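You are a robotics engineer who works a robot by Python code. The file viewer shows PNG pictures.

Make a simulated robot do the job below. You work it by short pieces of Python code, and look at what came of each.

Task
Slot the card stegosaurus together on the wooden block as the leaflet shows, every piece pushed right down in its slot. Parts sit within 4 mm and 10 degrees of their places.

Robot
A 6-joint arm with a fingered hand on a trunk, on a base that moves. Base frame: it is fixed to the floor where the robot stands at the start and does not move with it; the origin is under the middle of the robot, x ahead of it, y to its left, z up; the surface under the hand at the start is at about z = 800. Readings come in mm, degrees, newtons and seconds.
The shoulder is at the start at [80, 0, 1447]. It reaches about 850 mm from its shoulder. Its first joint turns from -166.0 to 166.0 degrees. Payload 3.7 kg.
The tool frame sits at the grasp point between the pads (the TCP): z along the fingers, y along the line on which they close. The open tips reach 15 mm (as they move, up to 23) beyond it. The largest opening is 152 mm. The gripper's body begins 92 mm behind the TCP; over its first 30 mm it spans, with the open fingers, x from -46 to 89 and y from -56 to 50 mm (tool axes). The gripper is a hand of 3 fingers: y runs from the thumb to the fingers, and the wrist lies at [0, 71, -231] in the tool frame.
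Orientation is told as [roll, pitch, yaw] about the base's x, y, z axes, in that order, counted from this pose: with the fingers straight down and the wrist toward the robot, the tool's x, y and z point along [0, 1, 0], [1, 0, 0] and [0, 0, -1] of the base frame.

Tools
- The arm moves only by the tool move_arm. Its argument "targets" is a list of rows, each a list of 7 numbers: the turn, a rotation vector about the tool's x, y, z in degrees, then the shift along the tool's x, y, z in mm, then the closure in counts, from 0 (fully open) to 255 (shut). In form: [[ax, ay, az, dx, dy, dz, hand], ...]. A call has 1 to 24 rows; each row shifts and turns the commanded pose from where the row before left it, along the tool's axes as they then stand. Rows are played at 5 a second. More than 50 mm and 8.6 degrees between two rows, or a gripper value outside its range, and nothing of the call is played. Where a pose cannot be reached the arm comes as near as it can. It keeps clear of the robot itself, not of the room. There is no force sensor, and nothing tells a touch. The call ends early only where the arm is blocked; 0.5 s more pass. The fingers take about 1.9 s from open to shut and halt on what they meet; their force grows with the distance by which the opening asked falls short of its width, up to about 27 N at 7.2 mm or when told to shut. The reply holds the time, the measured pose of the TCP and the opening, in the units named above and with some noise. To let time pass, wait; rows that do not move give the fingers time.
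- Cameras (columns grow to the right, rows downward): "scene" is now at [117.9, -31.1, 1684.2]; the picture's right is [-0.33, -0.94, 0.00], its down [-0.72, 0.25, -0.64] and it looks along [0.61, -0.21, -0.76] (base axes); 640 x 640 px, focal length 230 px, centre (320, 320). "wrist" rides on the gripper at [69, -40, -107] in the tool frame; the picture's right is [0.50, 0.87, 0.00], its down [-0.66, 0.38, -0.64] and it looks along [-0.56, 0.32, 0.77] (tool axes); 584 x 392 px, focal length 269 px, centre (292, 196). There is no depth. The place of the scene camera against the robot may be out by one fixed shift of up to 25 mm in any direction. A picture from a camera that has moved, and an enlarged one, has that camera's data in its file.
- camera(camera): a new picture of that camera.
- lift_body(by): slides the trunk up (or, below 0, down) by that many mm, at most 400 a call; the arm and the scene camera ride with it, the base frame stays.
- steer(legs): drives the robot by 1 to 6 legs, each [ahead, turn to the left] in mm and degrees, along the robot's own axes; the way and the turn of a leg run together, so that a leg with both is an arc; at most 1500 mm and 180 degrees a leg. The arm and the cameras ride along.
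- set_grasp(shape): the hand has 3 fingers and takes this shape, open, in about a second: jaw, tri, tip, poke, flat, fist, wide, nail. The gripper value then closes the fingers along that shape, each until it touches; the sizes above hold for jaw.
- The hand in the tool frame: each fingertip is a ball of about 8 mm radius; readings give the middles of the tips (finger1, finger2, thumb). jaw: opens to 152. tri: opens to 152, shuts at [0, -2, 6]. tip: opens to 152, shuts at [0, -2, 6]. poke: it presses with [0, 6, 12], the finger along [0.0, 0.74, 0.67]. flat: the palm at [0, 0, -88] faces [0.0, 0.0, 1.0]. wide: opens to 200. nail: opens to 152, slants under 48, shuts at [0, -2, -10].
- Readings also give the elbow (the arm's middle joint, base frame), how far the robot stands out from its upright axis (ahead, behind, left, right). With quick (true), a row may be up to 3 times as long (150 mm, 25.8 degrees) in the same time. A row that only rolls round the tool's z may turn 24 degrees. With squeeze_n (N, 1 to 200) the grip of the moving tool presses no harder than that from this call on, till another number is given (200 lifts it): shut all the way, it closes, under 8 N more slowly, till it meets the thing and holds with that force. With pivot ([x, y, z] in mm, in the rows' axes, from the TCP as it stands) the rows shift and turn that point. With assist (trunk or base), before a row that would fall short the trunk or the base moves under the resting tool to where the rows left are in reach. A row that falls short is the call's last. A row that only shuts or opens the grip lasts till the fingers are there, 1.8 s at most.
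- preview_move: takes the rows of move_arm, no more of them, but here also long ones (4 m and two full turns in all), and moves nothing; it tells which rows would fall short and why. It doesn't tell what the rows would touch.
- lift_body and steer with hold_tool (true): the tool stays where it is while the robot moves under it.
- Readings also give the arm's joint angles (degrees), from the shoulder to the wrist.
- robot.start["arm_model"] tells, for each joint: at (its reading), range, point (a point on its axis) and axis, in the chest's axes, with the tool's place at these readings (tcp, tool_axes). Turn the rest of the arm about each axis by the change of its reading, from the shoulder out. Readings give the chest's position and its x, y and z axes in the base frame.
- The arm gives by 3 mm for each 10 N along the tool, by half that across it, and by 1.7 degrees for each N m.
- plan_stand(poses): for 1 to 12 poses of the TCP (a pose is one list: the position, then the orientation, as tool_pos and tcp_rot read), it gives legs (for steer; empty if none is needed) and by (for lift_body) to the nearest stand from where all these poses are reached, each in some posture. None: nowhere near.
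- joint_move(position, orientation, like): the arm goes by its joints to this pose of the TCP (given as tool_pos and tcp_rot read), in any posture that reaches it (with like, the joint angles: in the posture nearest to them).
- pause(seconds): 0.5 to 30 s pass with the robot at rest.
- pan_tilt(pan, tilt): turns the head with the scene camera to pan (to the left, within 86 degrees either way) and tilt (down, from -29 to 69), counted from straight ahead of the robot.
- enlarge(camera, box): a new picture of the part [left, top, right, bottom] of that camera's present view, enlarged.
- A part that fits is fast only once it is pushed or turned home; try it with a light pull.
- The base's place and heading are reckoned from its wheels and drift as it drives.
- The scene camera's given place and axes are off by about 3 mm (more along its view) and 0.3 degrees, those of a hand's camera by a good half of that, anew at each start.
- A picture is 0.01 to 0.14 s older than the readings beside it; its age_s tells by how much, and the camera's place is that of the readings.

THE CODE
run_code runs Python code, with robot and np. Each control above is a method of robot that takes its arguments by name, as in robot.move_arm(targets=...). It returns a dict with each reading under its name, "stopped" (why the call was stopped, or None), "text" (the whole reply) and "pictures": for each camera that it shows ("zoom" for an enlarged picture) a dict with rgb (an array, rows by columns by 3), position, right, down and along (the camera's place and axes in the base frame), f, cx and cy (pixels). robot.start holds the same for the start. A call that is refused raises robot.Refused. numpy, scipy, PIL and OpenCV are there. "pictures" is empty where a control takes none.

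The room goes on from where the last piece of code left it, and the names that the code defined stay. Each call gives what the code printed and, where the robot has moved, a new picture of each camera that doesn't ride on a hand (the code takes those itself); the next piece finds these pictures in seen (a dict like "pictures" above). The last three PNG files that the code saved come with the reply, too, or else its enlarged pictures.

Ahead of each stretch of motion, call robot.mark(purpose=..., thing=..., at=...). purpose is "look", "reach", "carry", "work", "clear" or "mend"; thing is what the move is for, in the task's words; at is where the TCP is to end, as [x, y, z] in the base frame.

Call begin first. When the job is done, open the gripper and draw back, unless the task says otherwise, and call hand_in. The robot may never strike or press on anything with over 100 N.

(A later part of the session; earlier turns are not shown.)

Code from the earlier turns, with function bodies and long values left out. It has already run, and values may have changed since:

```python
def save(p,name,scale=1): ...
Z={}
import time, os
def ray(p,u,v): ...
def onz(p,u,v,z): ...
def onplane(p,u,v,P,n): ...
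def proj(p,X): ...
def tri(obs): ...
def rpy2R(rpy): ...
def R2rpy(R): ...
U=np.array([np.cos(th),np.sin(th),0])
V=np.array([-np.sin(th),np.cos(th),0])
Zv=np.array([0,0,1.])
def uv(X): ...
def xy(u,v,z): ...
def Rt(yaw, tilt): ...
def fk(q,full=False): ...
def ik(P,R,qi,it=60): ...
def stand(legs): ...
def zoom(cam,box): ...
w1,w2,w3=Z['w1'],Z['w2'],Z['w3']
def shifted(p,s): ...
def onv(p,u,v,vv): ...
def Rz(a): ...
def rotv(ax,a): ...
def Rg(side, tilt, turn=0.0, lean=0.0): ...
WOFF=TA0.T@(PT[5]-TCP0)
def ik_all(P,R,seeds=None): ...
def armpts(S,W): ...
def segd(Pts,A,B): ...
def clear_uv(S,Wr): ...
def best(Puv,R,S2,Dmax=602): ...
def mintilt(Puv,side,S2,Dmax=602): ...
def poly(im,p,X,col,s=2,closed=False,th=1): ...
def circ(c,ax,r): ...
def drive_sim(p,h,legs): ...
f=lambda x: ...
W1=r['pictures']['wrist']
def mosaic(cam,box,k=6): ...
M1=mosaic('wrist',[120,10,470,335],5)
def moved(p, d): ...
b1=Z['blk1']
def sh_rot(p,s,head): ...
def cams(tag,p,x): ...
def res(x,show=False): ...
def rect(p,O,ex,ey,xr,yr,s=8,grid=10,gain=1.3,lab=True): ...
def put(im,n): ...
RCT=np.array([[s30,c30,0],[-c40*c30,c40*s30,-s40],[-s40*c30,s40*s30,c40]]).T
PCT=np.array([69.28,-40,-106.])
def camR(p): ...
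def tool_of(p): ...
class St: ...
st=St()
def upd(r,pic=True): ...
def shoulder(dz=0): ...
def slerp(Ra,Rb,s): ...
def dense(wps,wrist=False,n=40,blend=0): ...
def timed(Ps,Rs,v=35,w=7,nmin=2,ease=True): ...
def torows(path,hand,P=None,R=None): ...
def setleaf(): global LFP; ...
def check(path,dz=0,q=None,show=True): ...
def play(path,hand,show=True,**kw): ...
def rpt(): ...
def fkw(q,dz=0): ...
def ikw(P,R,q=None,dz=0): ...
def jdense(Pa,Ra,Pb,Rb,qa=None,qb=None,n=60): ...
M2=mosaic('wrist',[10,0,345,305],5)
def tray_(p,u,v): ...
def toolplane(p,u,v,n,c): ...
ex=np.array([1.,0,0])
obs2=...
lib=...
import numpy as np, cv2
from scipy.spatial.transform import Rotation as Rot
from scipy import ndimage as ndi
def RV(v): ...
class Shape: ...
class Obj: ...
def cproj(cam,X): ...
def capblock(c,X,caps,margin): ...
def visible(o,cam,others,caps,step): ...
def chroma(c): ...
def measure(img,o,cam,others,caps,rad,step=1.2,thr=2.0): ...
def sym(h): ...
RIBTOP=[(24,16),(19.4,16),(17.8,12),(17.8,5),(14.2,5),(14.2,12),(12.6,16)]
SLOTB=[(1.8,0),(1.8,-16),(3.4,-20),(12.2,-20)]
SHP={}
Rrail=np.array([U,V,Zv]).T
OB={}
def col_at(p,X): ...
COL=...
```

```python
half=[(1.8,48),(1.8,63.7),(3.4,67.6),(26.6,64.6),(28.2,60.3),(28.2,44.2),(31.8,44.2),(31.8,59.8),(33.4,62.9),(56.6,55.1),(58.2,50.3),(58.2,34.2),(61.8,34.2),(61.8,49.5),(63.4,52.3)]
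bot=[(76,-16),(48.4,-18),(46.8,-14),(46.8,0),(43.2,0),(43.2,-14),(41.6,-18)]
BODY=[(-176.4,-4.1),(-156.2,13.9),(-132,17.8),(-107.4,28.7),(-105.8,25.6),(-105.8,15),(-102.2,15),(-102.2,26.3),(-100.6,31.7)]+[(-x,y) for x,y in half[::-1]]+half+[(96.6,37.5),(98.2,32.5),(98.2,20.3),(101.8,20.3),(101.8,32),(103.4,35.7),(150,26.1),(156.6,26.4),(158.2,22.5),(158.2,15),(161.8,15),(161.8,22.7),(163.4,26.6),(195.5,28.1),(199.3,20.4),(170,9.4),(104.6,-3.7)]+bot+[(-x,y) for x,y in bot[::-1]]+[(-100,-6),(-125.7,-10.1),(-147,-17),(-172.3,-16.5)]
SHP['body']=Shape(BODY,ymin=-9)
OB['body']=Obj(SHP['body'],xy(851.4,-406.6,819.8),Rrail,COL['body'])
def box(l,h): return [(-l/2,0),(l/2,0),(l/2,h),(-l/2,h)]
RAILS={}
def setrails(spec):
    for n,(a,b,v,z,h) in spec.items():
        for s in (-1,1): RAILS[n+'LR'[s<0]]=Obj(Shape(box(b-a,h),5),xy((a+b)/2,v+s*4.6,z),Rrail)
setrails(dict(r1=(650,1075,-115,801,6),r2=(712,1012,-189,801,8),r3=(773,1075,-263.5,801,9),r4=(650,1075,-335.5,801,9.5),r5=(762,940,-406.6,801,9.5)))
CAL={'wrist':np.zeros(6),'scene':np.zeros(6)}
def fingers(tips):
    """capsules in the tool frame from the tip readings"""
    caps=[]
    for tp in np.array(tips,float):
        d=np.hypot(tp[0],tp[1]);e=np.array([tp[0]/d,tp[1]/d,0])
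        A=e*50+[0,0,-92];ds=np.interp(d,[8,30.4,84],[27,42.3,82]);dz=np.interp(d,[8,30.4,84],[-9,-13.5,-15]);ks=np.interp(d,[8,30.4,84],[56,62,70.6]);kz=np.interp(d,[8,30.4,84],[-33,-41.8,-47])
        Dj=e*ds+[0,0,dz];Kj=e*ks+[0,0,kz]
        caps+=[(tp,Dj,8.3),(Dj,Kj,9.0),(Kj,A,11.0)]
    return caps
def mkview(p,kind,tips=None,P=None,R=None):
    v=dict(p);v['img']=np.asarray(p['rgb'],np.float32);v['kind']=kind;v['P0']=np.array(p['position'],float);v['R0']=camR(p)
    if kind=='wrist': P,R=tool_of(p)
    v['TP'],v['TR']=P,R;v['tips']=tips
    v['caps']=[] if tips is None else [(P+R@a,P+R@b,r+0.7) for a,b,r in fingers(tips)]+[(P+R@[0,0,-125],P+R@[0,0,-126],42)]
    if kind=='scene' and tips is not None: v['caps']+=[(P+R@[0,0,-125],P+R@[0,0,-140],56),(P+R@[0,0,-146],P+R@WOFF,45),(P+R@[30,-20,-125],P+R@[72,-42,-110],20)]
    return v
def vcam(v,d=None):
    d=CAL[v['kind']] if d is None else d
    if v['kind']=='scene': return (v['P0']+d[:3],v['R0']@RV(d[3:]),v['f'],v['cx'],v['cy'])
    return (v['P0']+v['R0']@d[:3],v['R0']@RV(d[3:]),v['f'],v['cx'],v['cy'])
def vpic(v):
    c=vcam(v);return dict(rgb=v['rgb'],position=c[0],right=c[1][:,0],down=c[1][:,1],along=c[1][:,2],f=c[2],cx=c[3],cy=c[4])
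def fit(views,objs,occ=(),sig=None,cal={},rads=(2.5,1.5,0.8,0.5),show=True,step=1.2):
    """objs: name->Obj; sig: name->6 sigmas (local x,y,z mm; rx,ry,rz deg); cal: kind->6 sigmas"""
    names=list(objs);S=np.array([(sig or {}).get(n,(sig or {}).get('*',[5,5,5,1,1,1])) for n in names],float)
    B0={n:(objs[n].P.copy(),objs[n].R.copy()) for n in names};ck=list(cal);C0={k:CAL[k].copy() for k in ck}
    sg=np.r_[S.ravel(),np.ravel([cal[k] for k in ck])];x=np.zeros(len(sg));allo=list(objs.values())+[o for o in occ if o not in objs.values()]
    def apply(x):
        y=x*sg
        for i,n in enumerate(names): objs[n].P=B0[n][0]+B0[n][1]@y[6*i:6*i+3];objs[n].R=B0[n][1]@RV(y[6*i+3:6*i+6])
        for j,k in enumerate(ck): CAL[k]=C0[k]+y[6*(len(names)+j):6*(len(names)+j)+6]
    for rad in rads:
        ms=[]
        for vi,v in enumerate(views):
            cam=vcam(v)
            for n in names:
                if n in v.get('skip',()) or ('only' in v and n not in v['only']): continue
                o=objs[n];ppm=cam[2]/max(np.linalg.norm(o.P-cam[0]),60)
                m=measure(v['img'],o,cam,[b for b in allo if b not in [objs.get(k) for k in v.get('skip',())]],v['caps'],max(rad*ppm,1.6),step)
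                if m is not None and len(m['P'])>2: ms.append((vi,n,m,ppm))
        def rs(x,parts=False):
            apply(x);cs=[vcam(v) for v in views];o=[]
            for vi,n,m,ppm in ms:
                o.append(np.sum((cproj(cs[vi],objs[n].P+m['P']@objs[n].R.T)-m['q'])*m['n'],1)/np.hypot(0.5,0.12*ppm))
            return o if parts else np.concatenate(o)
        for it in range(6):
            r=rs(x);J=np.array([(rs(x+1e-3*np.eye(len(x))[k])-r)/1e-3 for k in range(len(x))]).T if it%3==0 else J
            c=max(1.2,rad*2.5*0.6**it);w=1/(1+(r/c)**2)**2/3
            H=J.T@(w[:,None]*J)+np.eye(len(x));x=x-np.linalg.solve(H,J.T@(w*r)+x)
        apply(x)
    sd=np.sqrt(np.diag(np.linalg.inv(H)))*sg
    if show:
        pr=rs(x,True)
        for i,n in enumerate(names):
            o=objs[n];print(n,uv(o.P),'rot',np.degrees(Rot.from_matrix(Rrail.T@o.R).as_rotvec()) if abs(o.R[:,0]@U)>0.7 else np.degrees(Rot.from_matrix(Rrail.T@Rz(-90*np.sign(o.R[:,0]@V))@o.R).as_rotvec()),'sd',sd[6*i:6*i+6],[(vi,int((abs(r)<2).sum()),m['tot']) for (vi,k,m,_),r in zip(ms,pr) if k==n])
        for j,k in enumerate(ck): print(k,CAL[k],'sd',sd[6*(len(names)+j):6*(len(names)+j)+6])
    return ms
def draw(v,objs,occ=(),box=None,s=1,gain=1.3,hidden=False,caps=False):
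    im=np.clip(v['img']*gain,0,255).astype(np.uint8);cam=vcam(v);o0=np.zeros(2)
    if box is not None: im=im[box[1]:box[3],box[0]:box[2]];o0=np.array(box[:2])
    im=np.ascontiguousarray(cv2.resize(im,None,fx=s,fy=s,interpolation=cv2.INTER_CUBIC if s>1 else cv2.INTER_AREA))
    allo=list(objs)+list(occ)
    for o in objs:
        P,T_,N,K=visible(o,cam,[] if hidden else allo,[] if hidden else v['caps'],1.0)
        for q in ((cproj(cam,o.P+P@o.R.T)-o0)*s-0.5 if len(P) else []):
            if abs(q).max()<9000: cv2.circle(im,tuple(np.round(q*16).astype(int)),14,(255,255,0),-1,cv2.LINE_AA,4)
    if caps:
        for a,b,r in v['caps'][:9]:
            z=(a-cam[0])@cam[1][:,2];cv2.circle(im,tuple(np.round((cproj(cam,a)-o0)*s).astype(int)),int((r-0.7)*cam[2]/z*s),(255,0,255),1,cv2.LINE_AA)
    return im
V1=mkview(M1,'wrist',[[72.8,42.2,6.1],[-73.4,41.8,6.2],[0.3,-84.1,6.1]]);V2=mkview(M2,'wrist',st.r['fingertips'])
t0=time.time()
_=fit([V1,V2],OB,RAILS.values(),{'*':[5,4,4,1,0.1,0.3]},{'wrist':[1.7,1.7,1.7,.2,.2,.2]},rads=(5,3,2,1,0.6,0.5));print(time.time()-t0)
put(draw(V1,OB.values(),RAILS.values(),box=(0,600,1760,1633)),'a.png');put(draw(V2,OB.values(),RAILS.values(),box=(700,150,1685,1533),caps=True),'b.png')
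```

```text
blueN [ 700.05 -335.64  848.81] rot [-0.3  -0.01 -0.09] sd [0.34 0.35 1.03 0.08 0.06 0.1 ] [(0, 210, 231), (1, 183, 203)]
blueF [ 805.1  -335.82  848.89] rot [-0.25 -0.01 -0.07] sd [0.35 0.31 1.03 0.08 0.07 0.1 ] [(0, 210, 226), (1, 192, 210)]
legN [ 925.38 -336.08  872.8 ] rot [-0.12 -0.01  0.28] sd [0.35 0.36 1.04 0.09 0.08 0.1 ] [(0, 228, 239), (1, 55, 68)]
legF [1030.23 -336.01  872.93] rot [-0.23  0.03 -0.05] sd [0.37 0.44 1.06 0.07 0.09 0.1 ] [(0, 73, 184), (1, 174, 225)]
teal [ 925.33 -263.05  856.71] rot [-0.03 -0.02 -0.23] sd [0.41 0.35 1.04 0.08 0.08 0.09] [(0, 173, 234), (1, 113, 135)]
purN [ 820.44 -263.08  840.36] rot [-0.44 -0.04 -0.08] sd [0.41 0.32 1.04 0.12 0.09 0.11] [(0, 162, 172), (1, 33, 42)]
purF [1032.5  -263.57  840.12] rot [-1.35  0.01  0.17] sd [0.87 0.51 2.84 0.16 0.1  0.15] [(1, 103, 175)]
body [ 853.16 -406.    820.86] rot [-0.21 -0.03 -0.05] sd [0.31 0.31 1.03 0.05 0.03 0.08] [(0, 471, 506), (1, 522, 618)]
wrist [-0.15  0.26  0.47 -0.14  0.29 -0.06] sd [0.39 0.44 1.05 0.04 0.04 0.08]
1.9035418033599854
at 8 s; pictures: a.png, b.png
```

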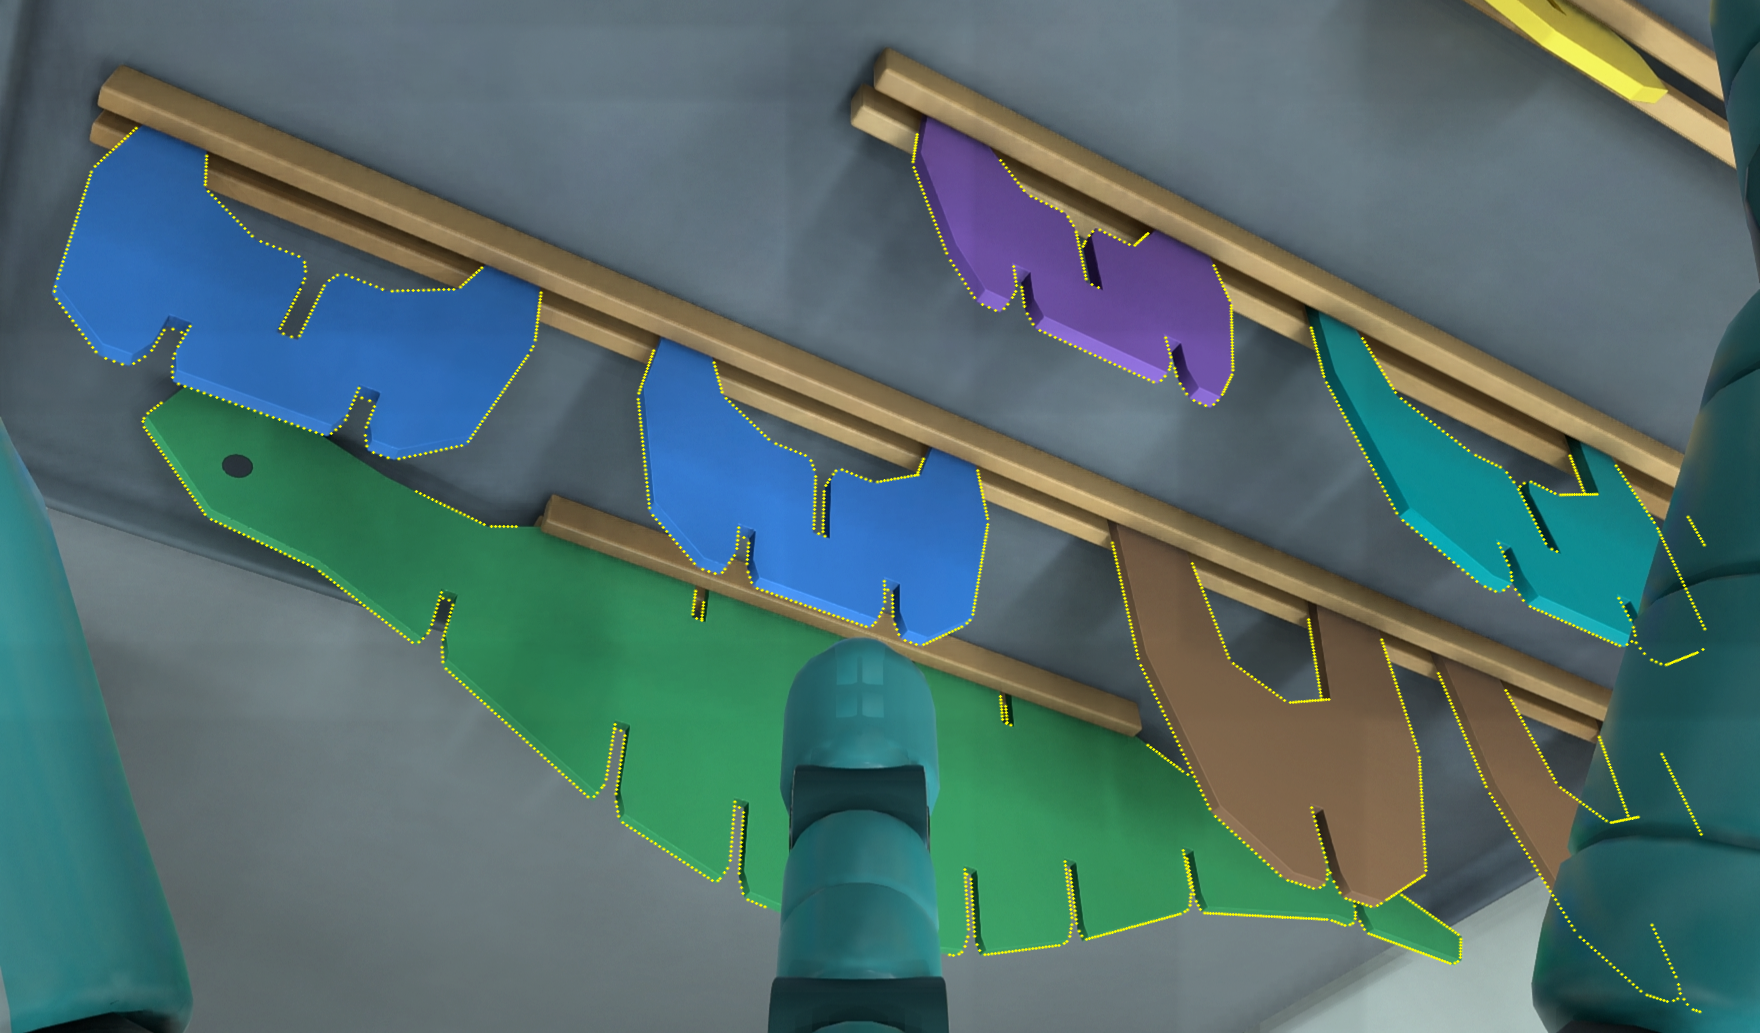

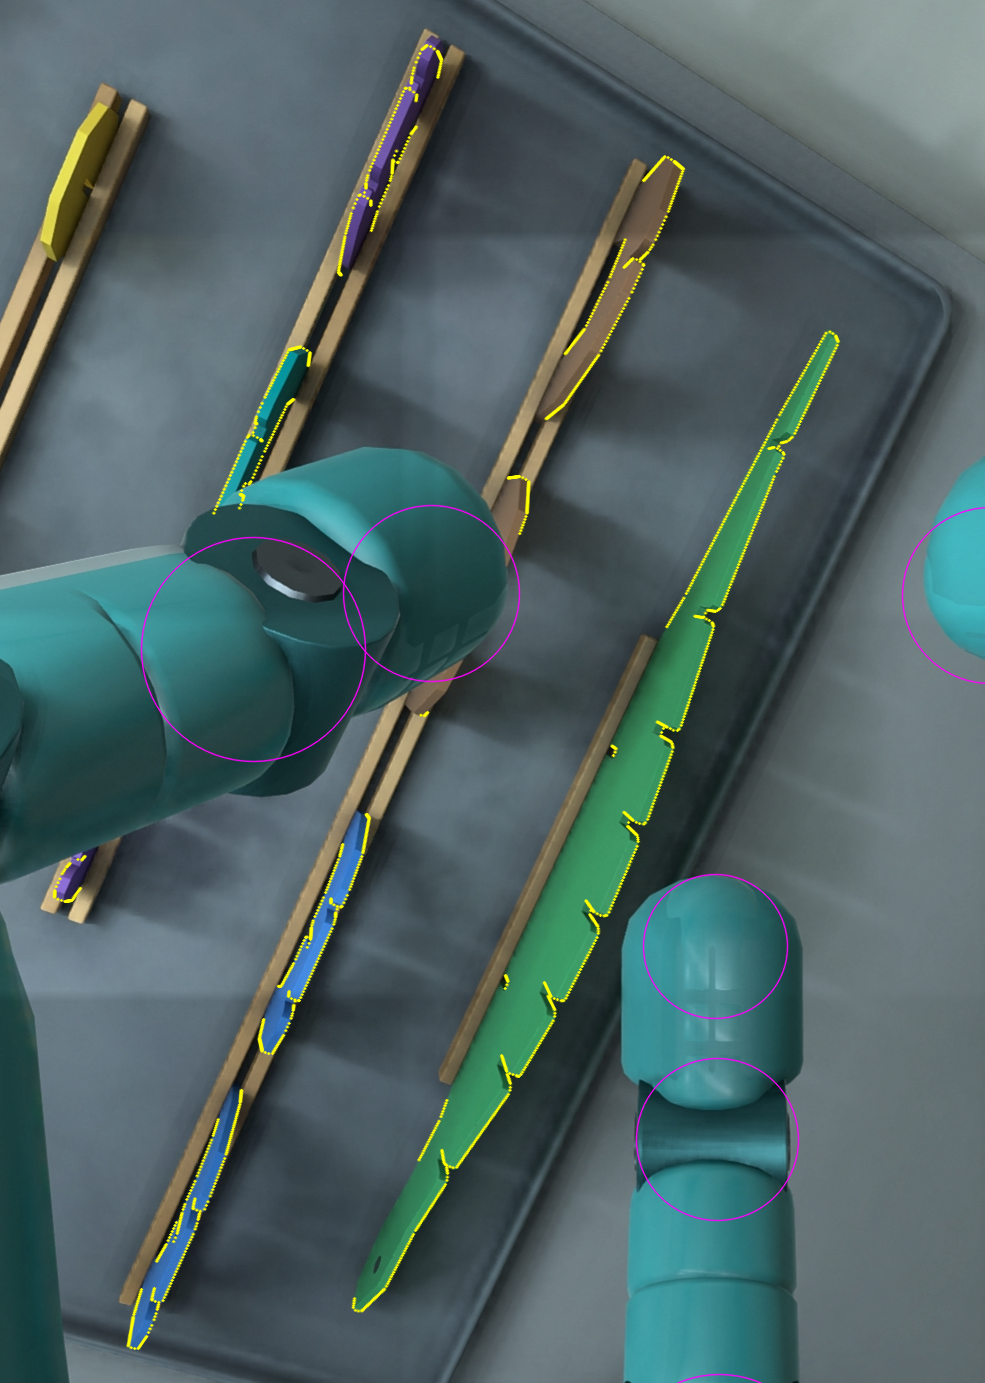

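```python
def lift(by,hold=False,show=True):
    r=robot.lift_body(by=float(by),**({'hold_tool':True} if hold else {}))
    if not hold: st.Pc=st.Pc+[0,0,by]
    upd(r)
    if r['stopped']: print('STOPPED',r['stopped'])
    if show: rpt()
    return r
def wview(box=None,k=4):
    p=st.w if box is None else mosaic('wrist',box,k)
    return mkview(p,'wrist',st.r['fingertips'])
def wbox(X,m=8):
    c=vcam(mkview(st.w,'wrist'));q=cproj(c,np.array(X));return [max(q[:,0].min()-m,0),max(q[:,1].min()-m,0),min(q[:,0].max()+m,584),min(q[:,1].max()+m,392)]
def verts(*os_): return np.vstack([o.P+np.c_[o.shape.p[:,0],np.zeros(len(o.shape.p)),o.shape.p[:,1]]@o.R.T for o in os_])
r=lift(-230)
V3=wview([20,0,420,392],3)
_=fit([V1,V2,V3],OB,RAILS.values(),{'*':[3,3,3,1,0.1,0.3]},{'wrist':[1.7,1.7,1.7,.2,.2,.2]},rads=(3,2,1,0.6,0.5))
put(draw(V3,OB.values(),RAILS.values(),caps=True),'a.png')
```

```text
t 11.4 P [ 918.42 -334.05  922.77] P-cmd [ 0.42 -1.05  2.77] rot-cmd [-0.1   0.16 -0.04] w 50.7 tips [[28.7, 17.1, 5.4], [-28.4, 16.6, 5.9], [0.0, -34.0, 6.8]] q [33.3, 62.4, 0.0, 41.6, 50.5, -100.5, 55.4] chest [ 235.94  -78.43 1215.8 ]
blueN [ 700.67 -334.76  848.69] rot [-0.12 -0.02 -0.41] sd [0.25 0.27 0.85 0.08 0.06 0.07] [(0, 206, 231), (1, 186, 203), (2, 3, 64)]
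blueF [ 805.48 -335.28  849.08] rot [-0.4  -0.04 -0.47] sd [0.25 0.24 0.85 0.07 0.07 0.07] [(0, 211, 226), (1, 185, 210), (2, 169, 203)]
legN [ 925.73 -336.42  872.89] rot [-0.26 -0.07 -0.12] sd [0.25 0.26 0.85 0.06 0.06 0.07] [(0, 232, 239), (1, 68, 81), (2, 199, 253)]
legF [1030.4  -337.01  873.25] rot [-0.13  0.09 -0.4 ] sd [0.27 0.3  0.87 0.06 0.09 0.08] [(0, 74, 162), (1, 171, 225), (2, 90, 149)]
teal [ 926.1  -263.28  857.11] rot [-0.35  0.01 -0.48] sd [0.27 0.26 0.85 0.06 0.08 0.07] [(0, 175, 211), (1, 92, 139), (2, 104, 167)]
purN [ 821.25 -262.84  840.46] rot [-0.57 -0.08 -0.44] sd [0.27 0.25 0.85 0.11 0.09 0.09] [(0, 157, 172), (1, 41, 53)]
purF [1034.33 -264.53  841.85] rot [-0.79  0.02 -0.18] sd [0.54 0.36 1.73 0.13 0.1  0.13] [(1, 108, 175), (2, 22, 30)]
body [ 853.12 -405.9   820.87] rot [-0.05 -0.15 -0.34] sd [0.24 0.25 0.85 0.04 0.03 0.05] [(0, 466, 507), (1, 520, 618), (2, 249, 328)]
wrist [ 1.85  0.01  0.83 -0.21  0.03  0.22] sd [0.16 0.3  0.86 0.01 0.01 0.05]
at 11 s; pictures: scene, a.png
```

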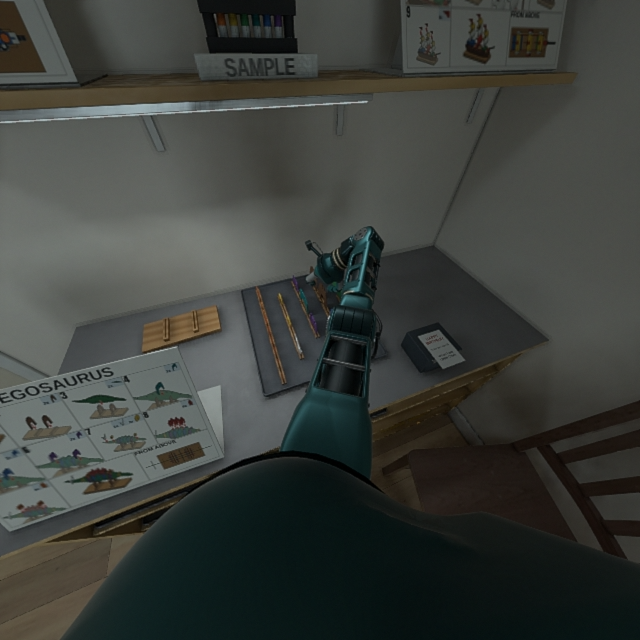

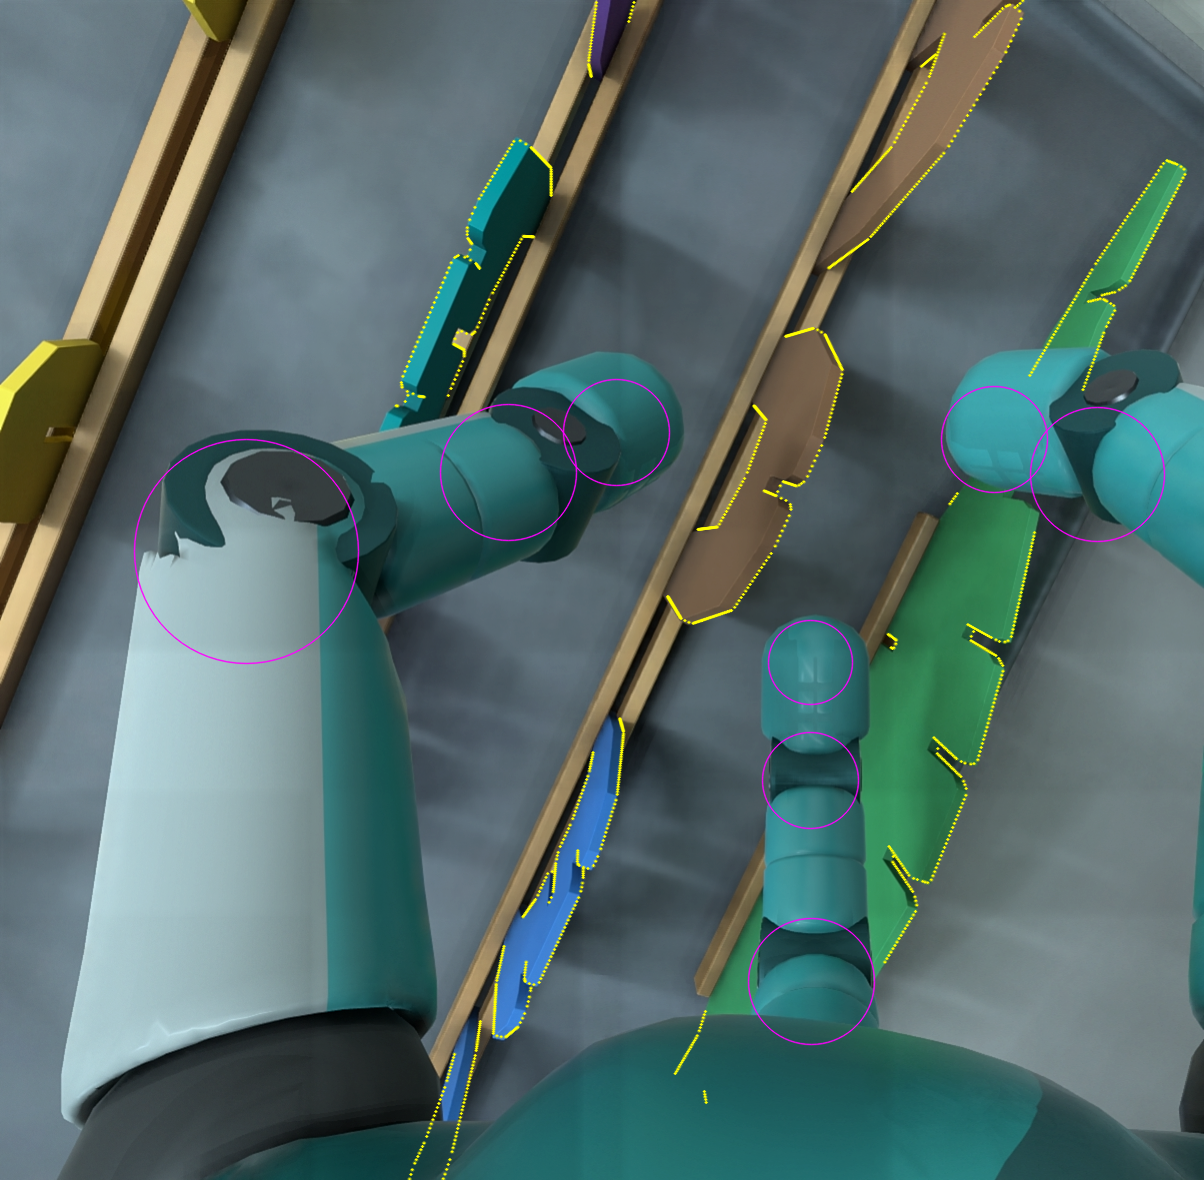

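```python
MS=mosaic('scene',[130,255,345,400],6);VS=mkview(MS,'scene',st.r['fingertips'],st.P,st.R)
CAL['scene']=np.r_[-5,-1,-15,0,0,0.]
put(draw(VS,OB.values(),RAILS.values(),s=1.4,gain=1.6),'a.png');print(MS['rgb'].shape)
```

```text
(876, 1298, 3)
at 11 s; pictures: a.png
```

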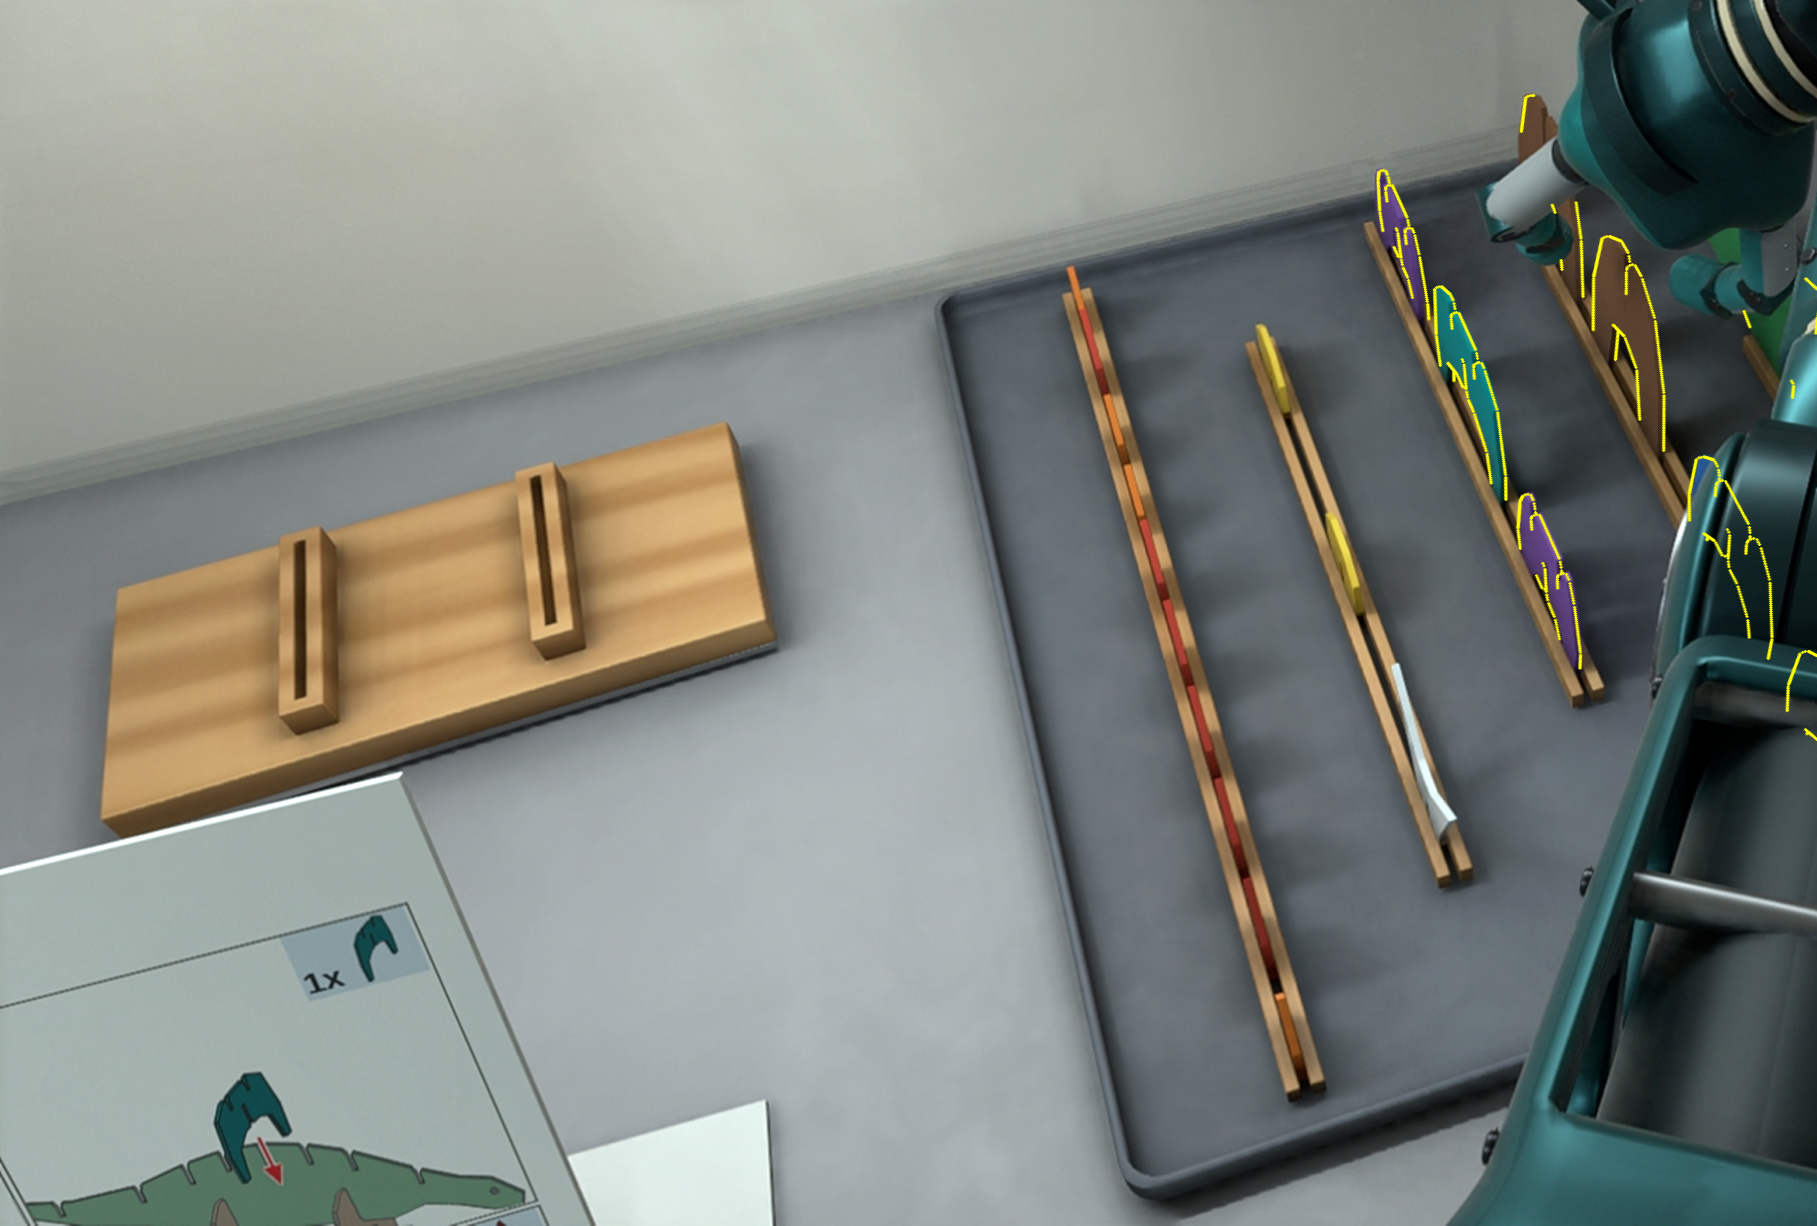

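```python
sub={k:OB[k] for k in ('legN','teal','purN','purF')}
_=fit([VS],sub,list(RAILS.values())+list(OB.values()),{'*':[.1,.1,.1,.05,.05,.05]},{'scene':[8,8,8,.3,.3,.3]},rads=(4,2,1.2,1))
PS,P1_,P2_,P3_=vpic(VS),vpic(V1),vpic(V2),vpic(V3)
Vb1=mkview(b1,'scene');Pb1=vpic(Vb1)
k=1.4
for n,a,b in [('FL',(118,589),(188,443)),('FR',(727,422),(707,279)),('NL',(102,820),(196,663)),('NR',(768,620),(752,470)),('sLf',(299.5,541),(346.5,402)),('sLn',(301,699),(360.5,554)),('sRf',(535,476),(546,338)),('sRn',(551,624),(570,482)),('hRnl',(533,640),(556,497)),('hRnr',(575,627),(591,486)),('hRb',(585,648),(598,500)),('leafTR',(401,773),(564,755))]:
    X,e=tri([(PS,a[0]/k,a[1]/k),(Pb1,b[0]/1.5,b[1]/1.5)]);print(n,uv(X),np.round(e,2))
for n,a,b in [('red1023',(1082,310),(493,27)),('or979',(1108,395),(447,208)),('red892',(1144,520),(301,513)),('red718',(1247,880),(57,1124)),('or675',(1281,994),(33,1246))]:
    X,e=tri([(PS,a[0]/k,a[1]/k),(P2_,*b)]);print(n,uv(X),np.round(e,2))
for n,a,b in [('spN',(1450,820),(680,136)),('spF',(1396,665),(1194,453))]:
    X,e=tri([(PS,a[0]/k,a[1]/k),(P1_,*b)]);print(n,uv(X),np.round(e,2))
put(np.vstack([rect(P2_,xy(0,-118.5,0),U,Zv,(870,1000),(798,858),12,gain=2),rect(P3_,xy(0,-191.5,0),U,Zv,(840,970),(795,845),12,gain=1.6),rect(P2_,xy(0,-191.5,0),U,Zv,(920,1050),(795,845),12,gain=1.6)]),'a.png')
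```

```text
legN [ 925.71 -336.47  872.88] rot [-0.26 -0.06 -0.15] sd [0.09 0.09 0.1  0.05 0.05 0.05] [(0, 173, 235)]
teal [ 926.07 -263.42  857.12] rot [-0.35  0.01 -0.5 ] sd [0.1  0.07 0.09 0.05 0.05 0.04] [(0, 210, 233)]
purN [ 821.25 -262.84  840.46] rot [-0.57 -0.08 -0.45] sd [0.1  0.09 0.1  0.05 0.05 0.05] [(0, 120, 157)]
purF [1034.37 -264.35  841.84] rot [-0.79  0.02 -0.18] sd [0.1  0.09 0.1  0.05 0.05 0.05] [(0, 110, 153)]
scene [ -0.51   7.4  -16.26   0.07   0.63   0.15] sd [1.24 1.09 1.94 0.13 0.08 0.06]
FL [1027.82  278.48  819.2 ] [0.52 0.52]
FR [1035.75   39.9   822.09] [0.49 0.49]
NL [911.43 274.43 816.24] [0.58 0.58]
NR [926.43  36.13 811.64] [0.48 0.48]
sLf [1013.86  203.69  833.84] [0.6 0.6]
sLn [931.32 200.91 831.  ] [0.54 0.54]
sRf [1017.91  114.03  834.17] [0.59 0.59]
sRn [935.41 110.93 831.94] [0.59 0.59]
hRnl [929.95 117.72 831.55] [0.71 0.71]
hRnr [928.67 101.66 833.88] [0.48 0.48]
hRb [929.73 102.99 819.85] [0.67 0.67]
leafTR [ 680.4    62.33 1061.18] [0.67 0.67]
red1023 [1014.69 -116.59  855.71] [0.37 0.37]
or979 [ 971.53 -116.76  844.39] [0.65 0.65]
red892 [ 885.73 -116.11  855.96] [0.39 0.39]
red718 [ 712.91 -114.58  855.87] [0.26 0.26]
or675 [ 672.85 -114.87  845.76] [0.13 0.13]
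spN [ 710.86 -187.23  856.83] [0.52 0.52]
spF [ 782.85 -188.73  855.39] [0.08 0.08]
at 11 s; pictures: a.png
```

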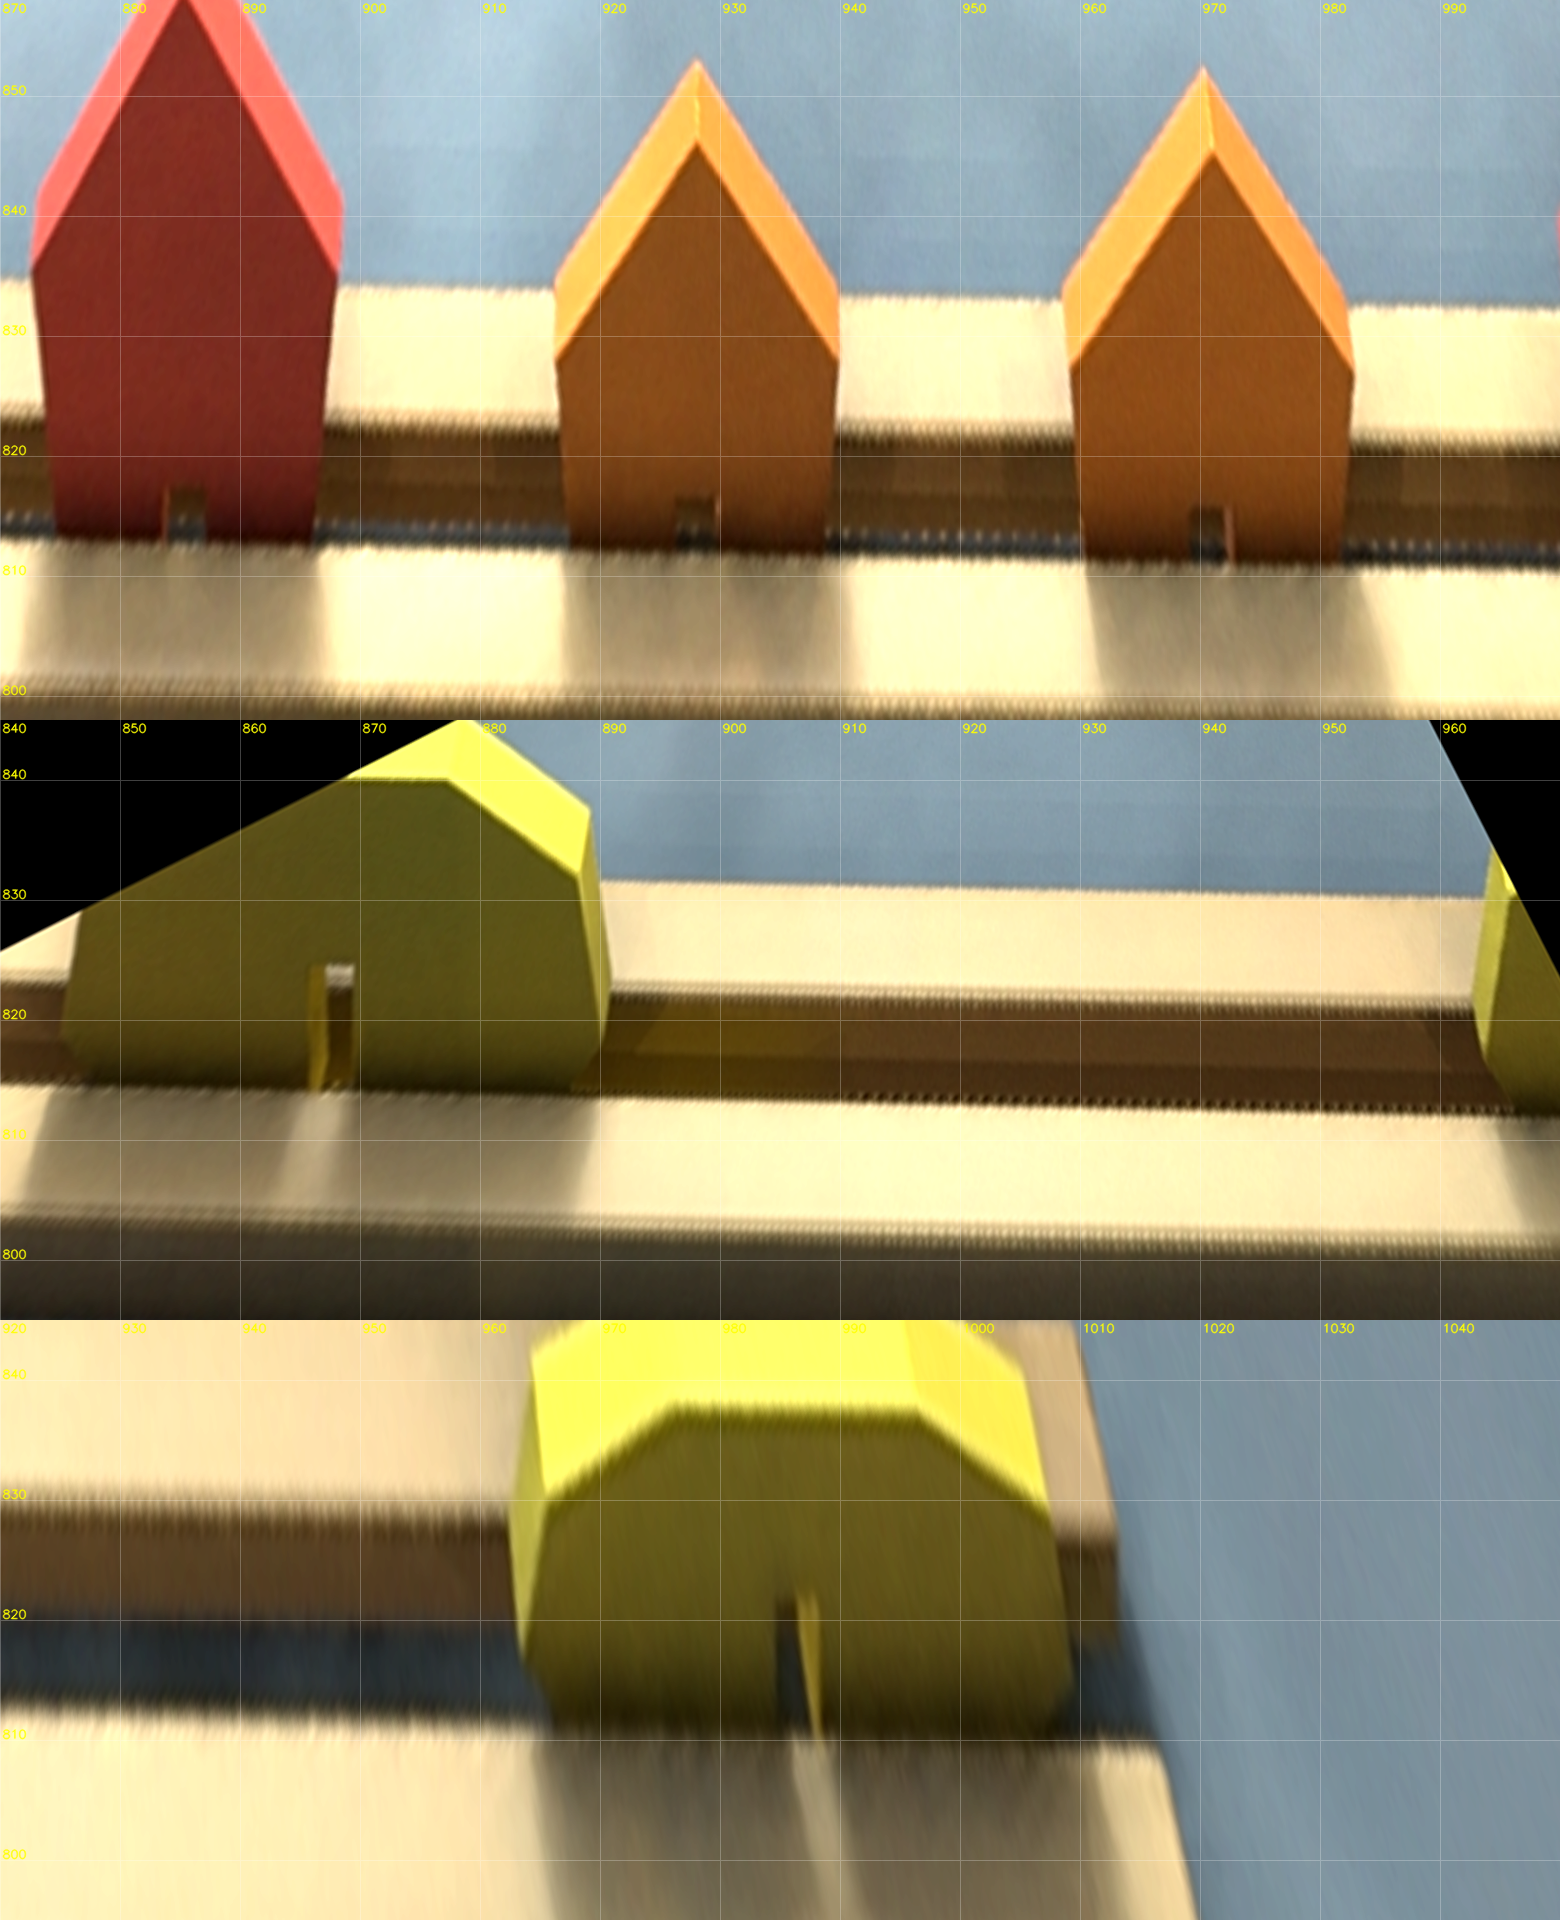

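```python
SHP['red']=Shape(sym([(1.8,0),(1.8,-7),(3.4,-11),(10,-11),(12.9,18),(0,41.7)]),ymin=-3)
SHP['orange']=Shape(sym([(1.8,0),(1.8,-7),(3.4,-11),(10,-11),(11.9,11.4),(0,29.8)]),ymin=-3)
SHP['yellow']=Shape(sym([(1.8,0),(1.8,-13),(3.4,-17),(15,-17),(22.6,-6),(20.5,7.8),(10,16)]),ymin=-8)
SHP['spike']=Shape(sym([(1.8,0),(1.8,-9),(3.4,-13),(13.5,-13),(17.5,2),(36,39.5),(8.5,16),(0,15)]),ymin=-5)
def sync(): st.Pc,st.Rc=st.P.copy(),st.R.copy()
def line(P,R=None,v=30,w=6,nmin=2,via=()):
    R=st.Rc if R is None else R
    return timed(*dense([(st.Pc,st.Rc)]+list(via)+[(P,R)]),v=v,w=w,nmin=nmin)
GC=np.array([0,-3.2,5.5])   # middle of the three contacts, on the card's mid plane, tool frame
def grasp_pose(o,x,z,side,tilt,lean=0):
    # hand pose for a card whose local x is about U
    Rl=o.R@Rrail.T;R=Rl@Rg(side,tilt,0,lean);return o.P+o.R@[x,0,z]-R@GC,R
def flat(o,yaw=None):
    a=np.degrees(np.arctan2(o.R[:,0]@V,o.R[:,0]@U)) if yaw is None else yaw;return Obj(o.shape,o.P,Rz(a)@Rrail,o.col)
def mark(p,t,at): robot.mark(purpose=p,thing=t,at=[round(float(x),1) for x in at])
def handclear(P,R,d,objs,show=True):
    tips=[[.866*d,.5*d,5.5],[-.866*d,.5*d,5.5],[0,-d,5.5]];out={}
    caps=fingers(tips);Xs=[];rs=[]
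    for i,(a,b,r) in enumerate(caps):
        n=10;Xs.append(np.linspace(a,b,n));rs+=list(np.linspace(8,10.5,n)) if i%3==0 else [r+1]*n
    Xs+= [np.linspace([69,-40,-107],[30,-20,-125],5),np.array([[0,0,-125],[0,0,-146]])];rs+=[22]*5+[52,52]
    X=P+np.vstack(Xs)@R.T;rs=np.array(rs)
    for n,o in objs.items():
        dd=o.shape.sdf3((X-o.P)@o.R)-rs;out[n]=(round(float(dd.min()),1),int(dd.argmin()))
    out['floor']=(round(float((X[:,2]-rs).min()-803),1),0)
    res={k:v for k,v in sorted(out.items(),key=lambda kv:kv[1][0]) if v[0]<20}
    return res
sync()
Pg,Rgp=grasp_pose(flat(OB['legN'],-0.35),-13,-3,-1,32);print(uv(Pg))
print(handclear(Pg,Rgp,25,OB))
path=line(Pg,Rgp,v=15,via=[(Pg+[0,0,36],Rgp)]);rep,_=check(path)
pv=robot.preview_move(targets=torows(path,190))['text'];print(pv)
if pv.startswith('every'):
    mark('reach','first leg piece',Pg)
    play(path,np.linspace(175,190,len(path)))
    V4=wview([60,20,400,340],3)
    _=fit([V4],{'legN':OB['legN']},list(OB.values())+list(RAILS.values()),{'*':[1,1,1,.3,.1,.3]},rads=(2,1,.5))
    print('leg in tool',st.R.T@(OB['legN'].P+OB['legN'].R@[-13,0,-3]-st.P))
    put(draw(V4,OB.values(),RAILS.values(),caps=True),'a.png')
```

```text
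[ 909.78 -339.57  874.55]
{'legN': (6.0, 30)}
   u v z  D err leaf | joints
   [ 916 -336  920  588    0  276   33   62   43   51 -101   56]
   [ 911 -339  913  586    0  277   34   60   44   51 -101   55]
   [ 910 -340  901  588    0  277   34   60   43   50 -100   54]
   [ 910 -340  888  590    0  276   34   59   41   50  -98   52]
   [ 910 -340  879  592    0  276   34   59   39   50  -97   51]
   [ 910 -340  875  593    0  276   34   59   38   50  -97   50]
   [ 910 -340  875  593    0  276   34   59   38   50  -97   50]
  maxD 593.5 maxerr 0.0 minleaf 276
every row is in reach
fingertips at the last pose, as now bent (base frame): [[843.0, -543.0, 883.0], [796.0, -532.0, 852.0], [830.0, -488.0, 868.0]]
t 13.0 P [ 909.2 -339.7  872.8] P-cmd [-0.57 -0.13 -1.75] rot-cmd [ 0.43 -0.   -0.12] w 38.8 tips [[24.4, 13.7, 6.0], [-24.3, 14.3, 6.1], [0.0, -27.6, 5.5]] q [34.4, 60.0, 0.0, 35.8, 50.2, -95.7, 48.8] chest [ 236.02  -78.31 1216.4 ]
legN [ 925.32 -335.74  873.76] rot [-0.3  0.  -0.4] sd [0.04 0.05 0.15 0.08 0.07 0.08] [(0, 198, 238)]
leg in tool [ 1.52 -4.05  3.39]
at 13 s; pictures: scene, a.png
```

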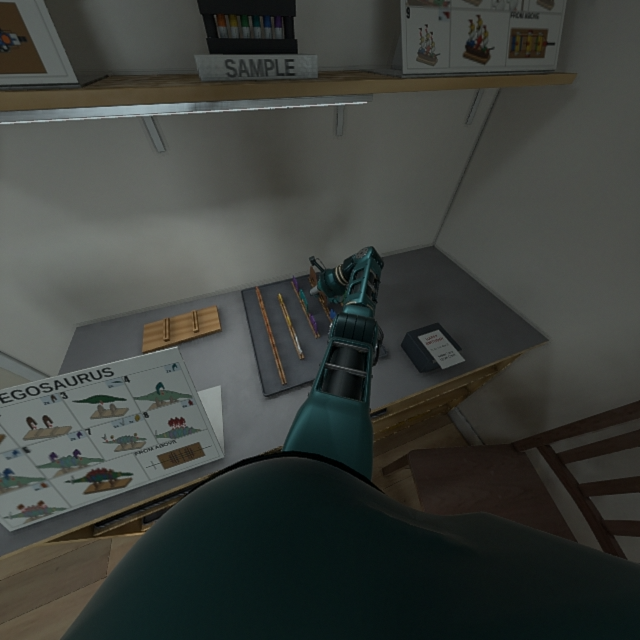

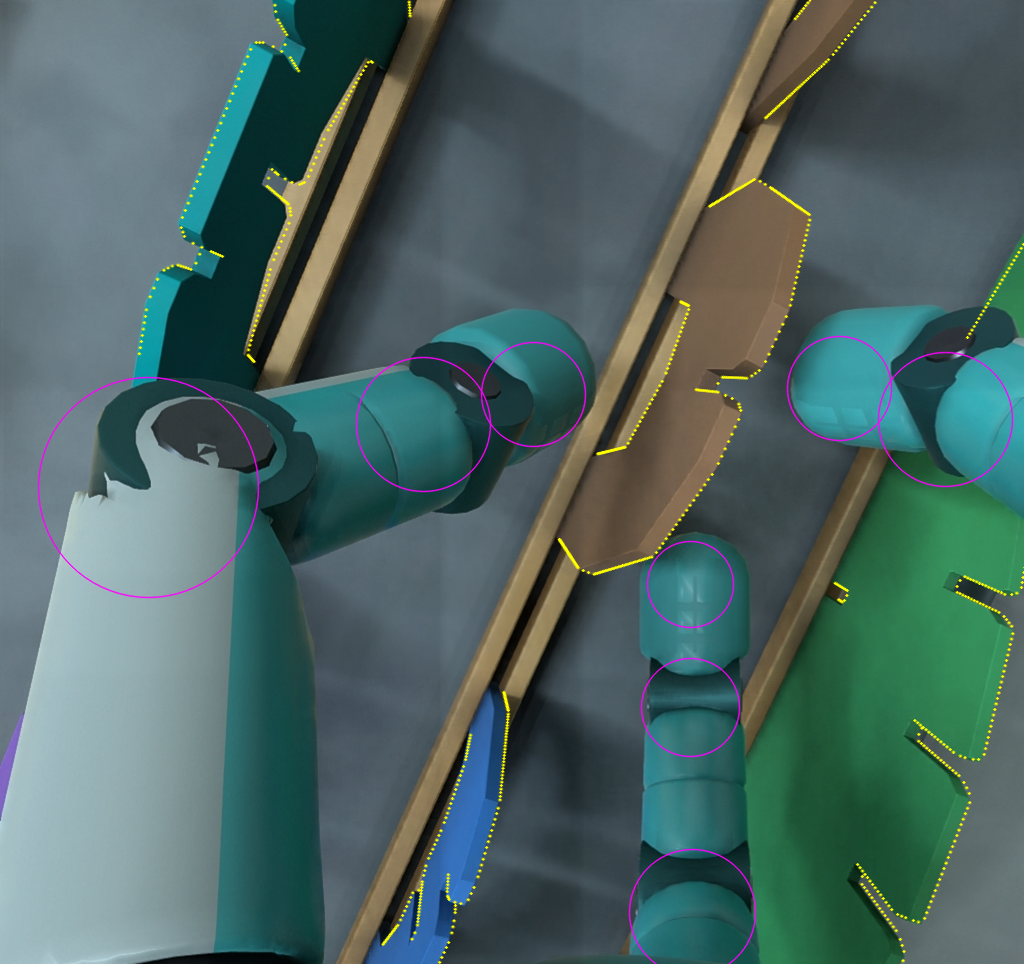

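```python
def grip(h,n=1,**kw): return play([(st.Pc,st.Rc)]*n,h,**kw)
r=grip(255,squeeze_n=20)
V5=wview([60,20,400,340],3)
_=fit([V5],{'legN':OB['legN']},list(OB.values())+list(RAILS.values()),{'*':[2,2,2,2,1,2]},rads=(2,1,.5))
def intool(o): return st.R.T@(o.P-st.P),st.R.T@o.R
print('leg in tool',st.R.T@(OB['legN'].P+OB['legN'].R@[-13,0,-3]-st.P),intool(OB['legN'])[1][:,1])
put(draw(V5,OB.values(),RAILS.values(),caps=True),'a.png')
```

```text
t 14.7 P [ 908.94 -339.53  872.49] P-cmd [-0.83  0.04 -2.06] rot-cmd [ 0.44  0.01 -0.12] w 1.5 tips [[7.4, 3.9, 7.4], [-7.7, 3.5, 6.1], [-0.3, -10.7, 7.2]] q [34.4, 59.8, 0.0, 36.1, 50.2, -95.8, 48.9] chest [ 236.12  -78.29 1216.4 ]
legN [ 924.92 -337.06  873.68] rot [ 1.13 -0.08 -0.08] sd [0.05 0.06 0.16 0.1  0.1  0.09] [(0, 156, 191)]
leg in tool [ 1.53 -2.55  3.14] [ 0.   -1.   -0.01]
at 15 s; pictures: scene, a.png
```

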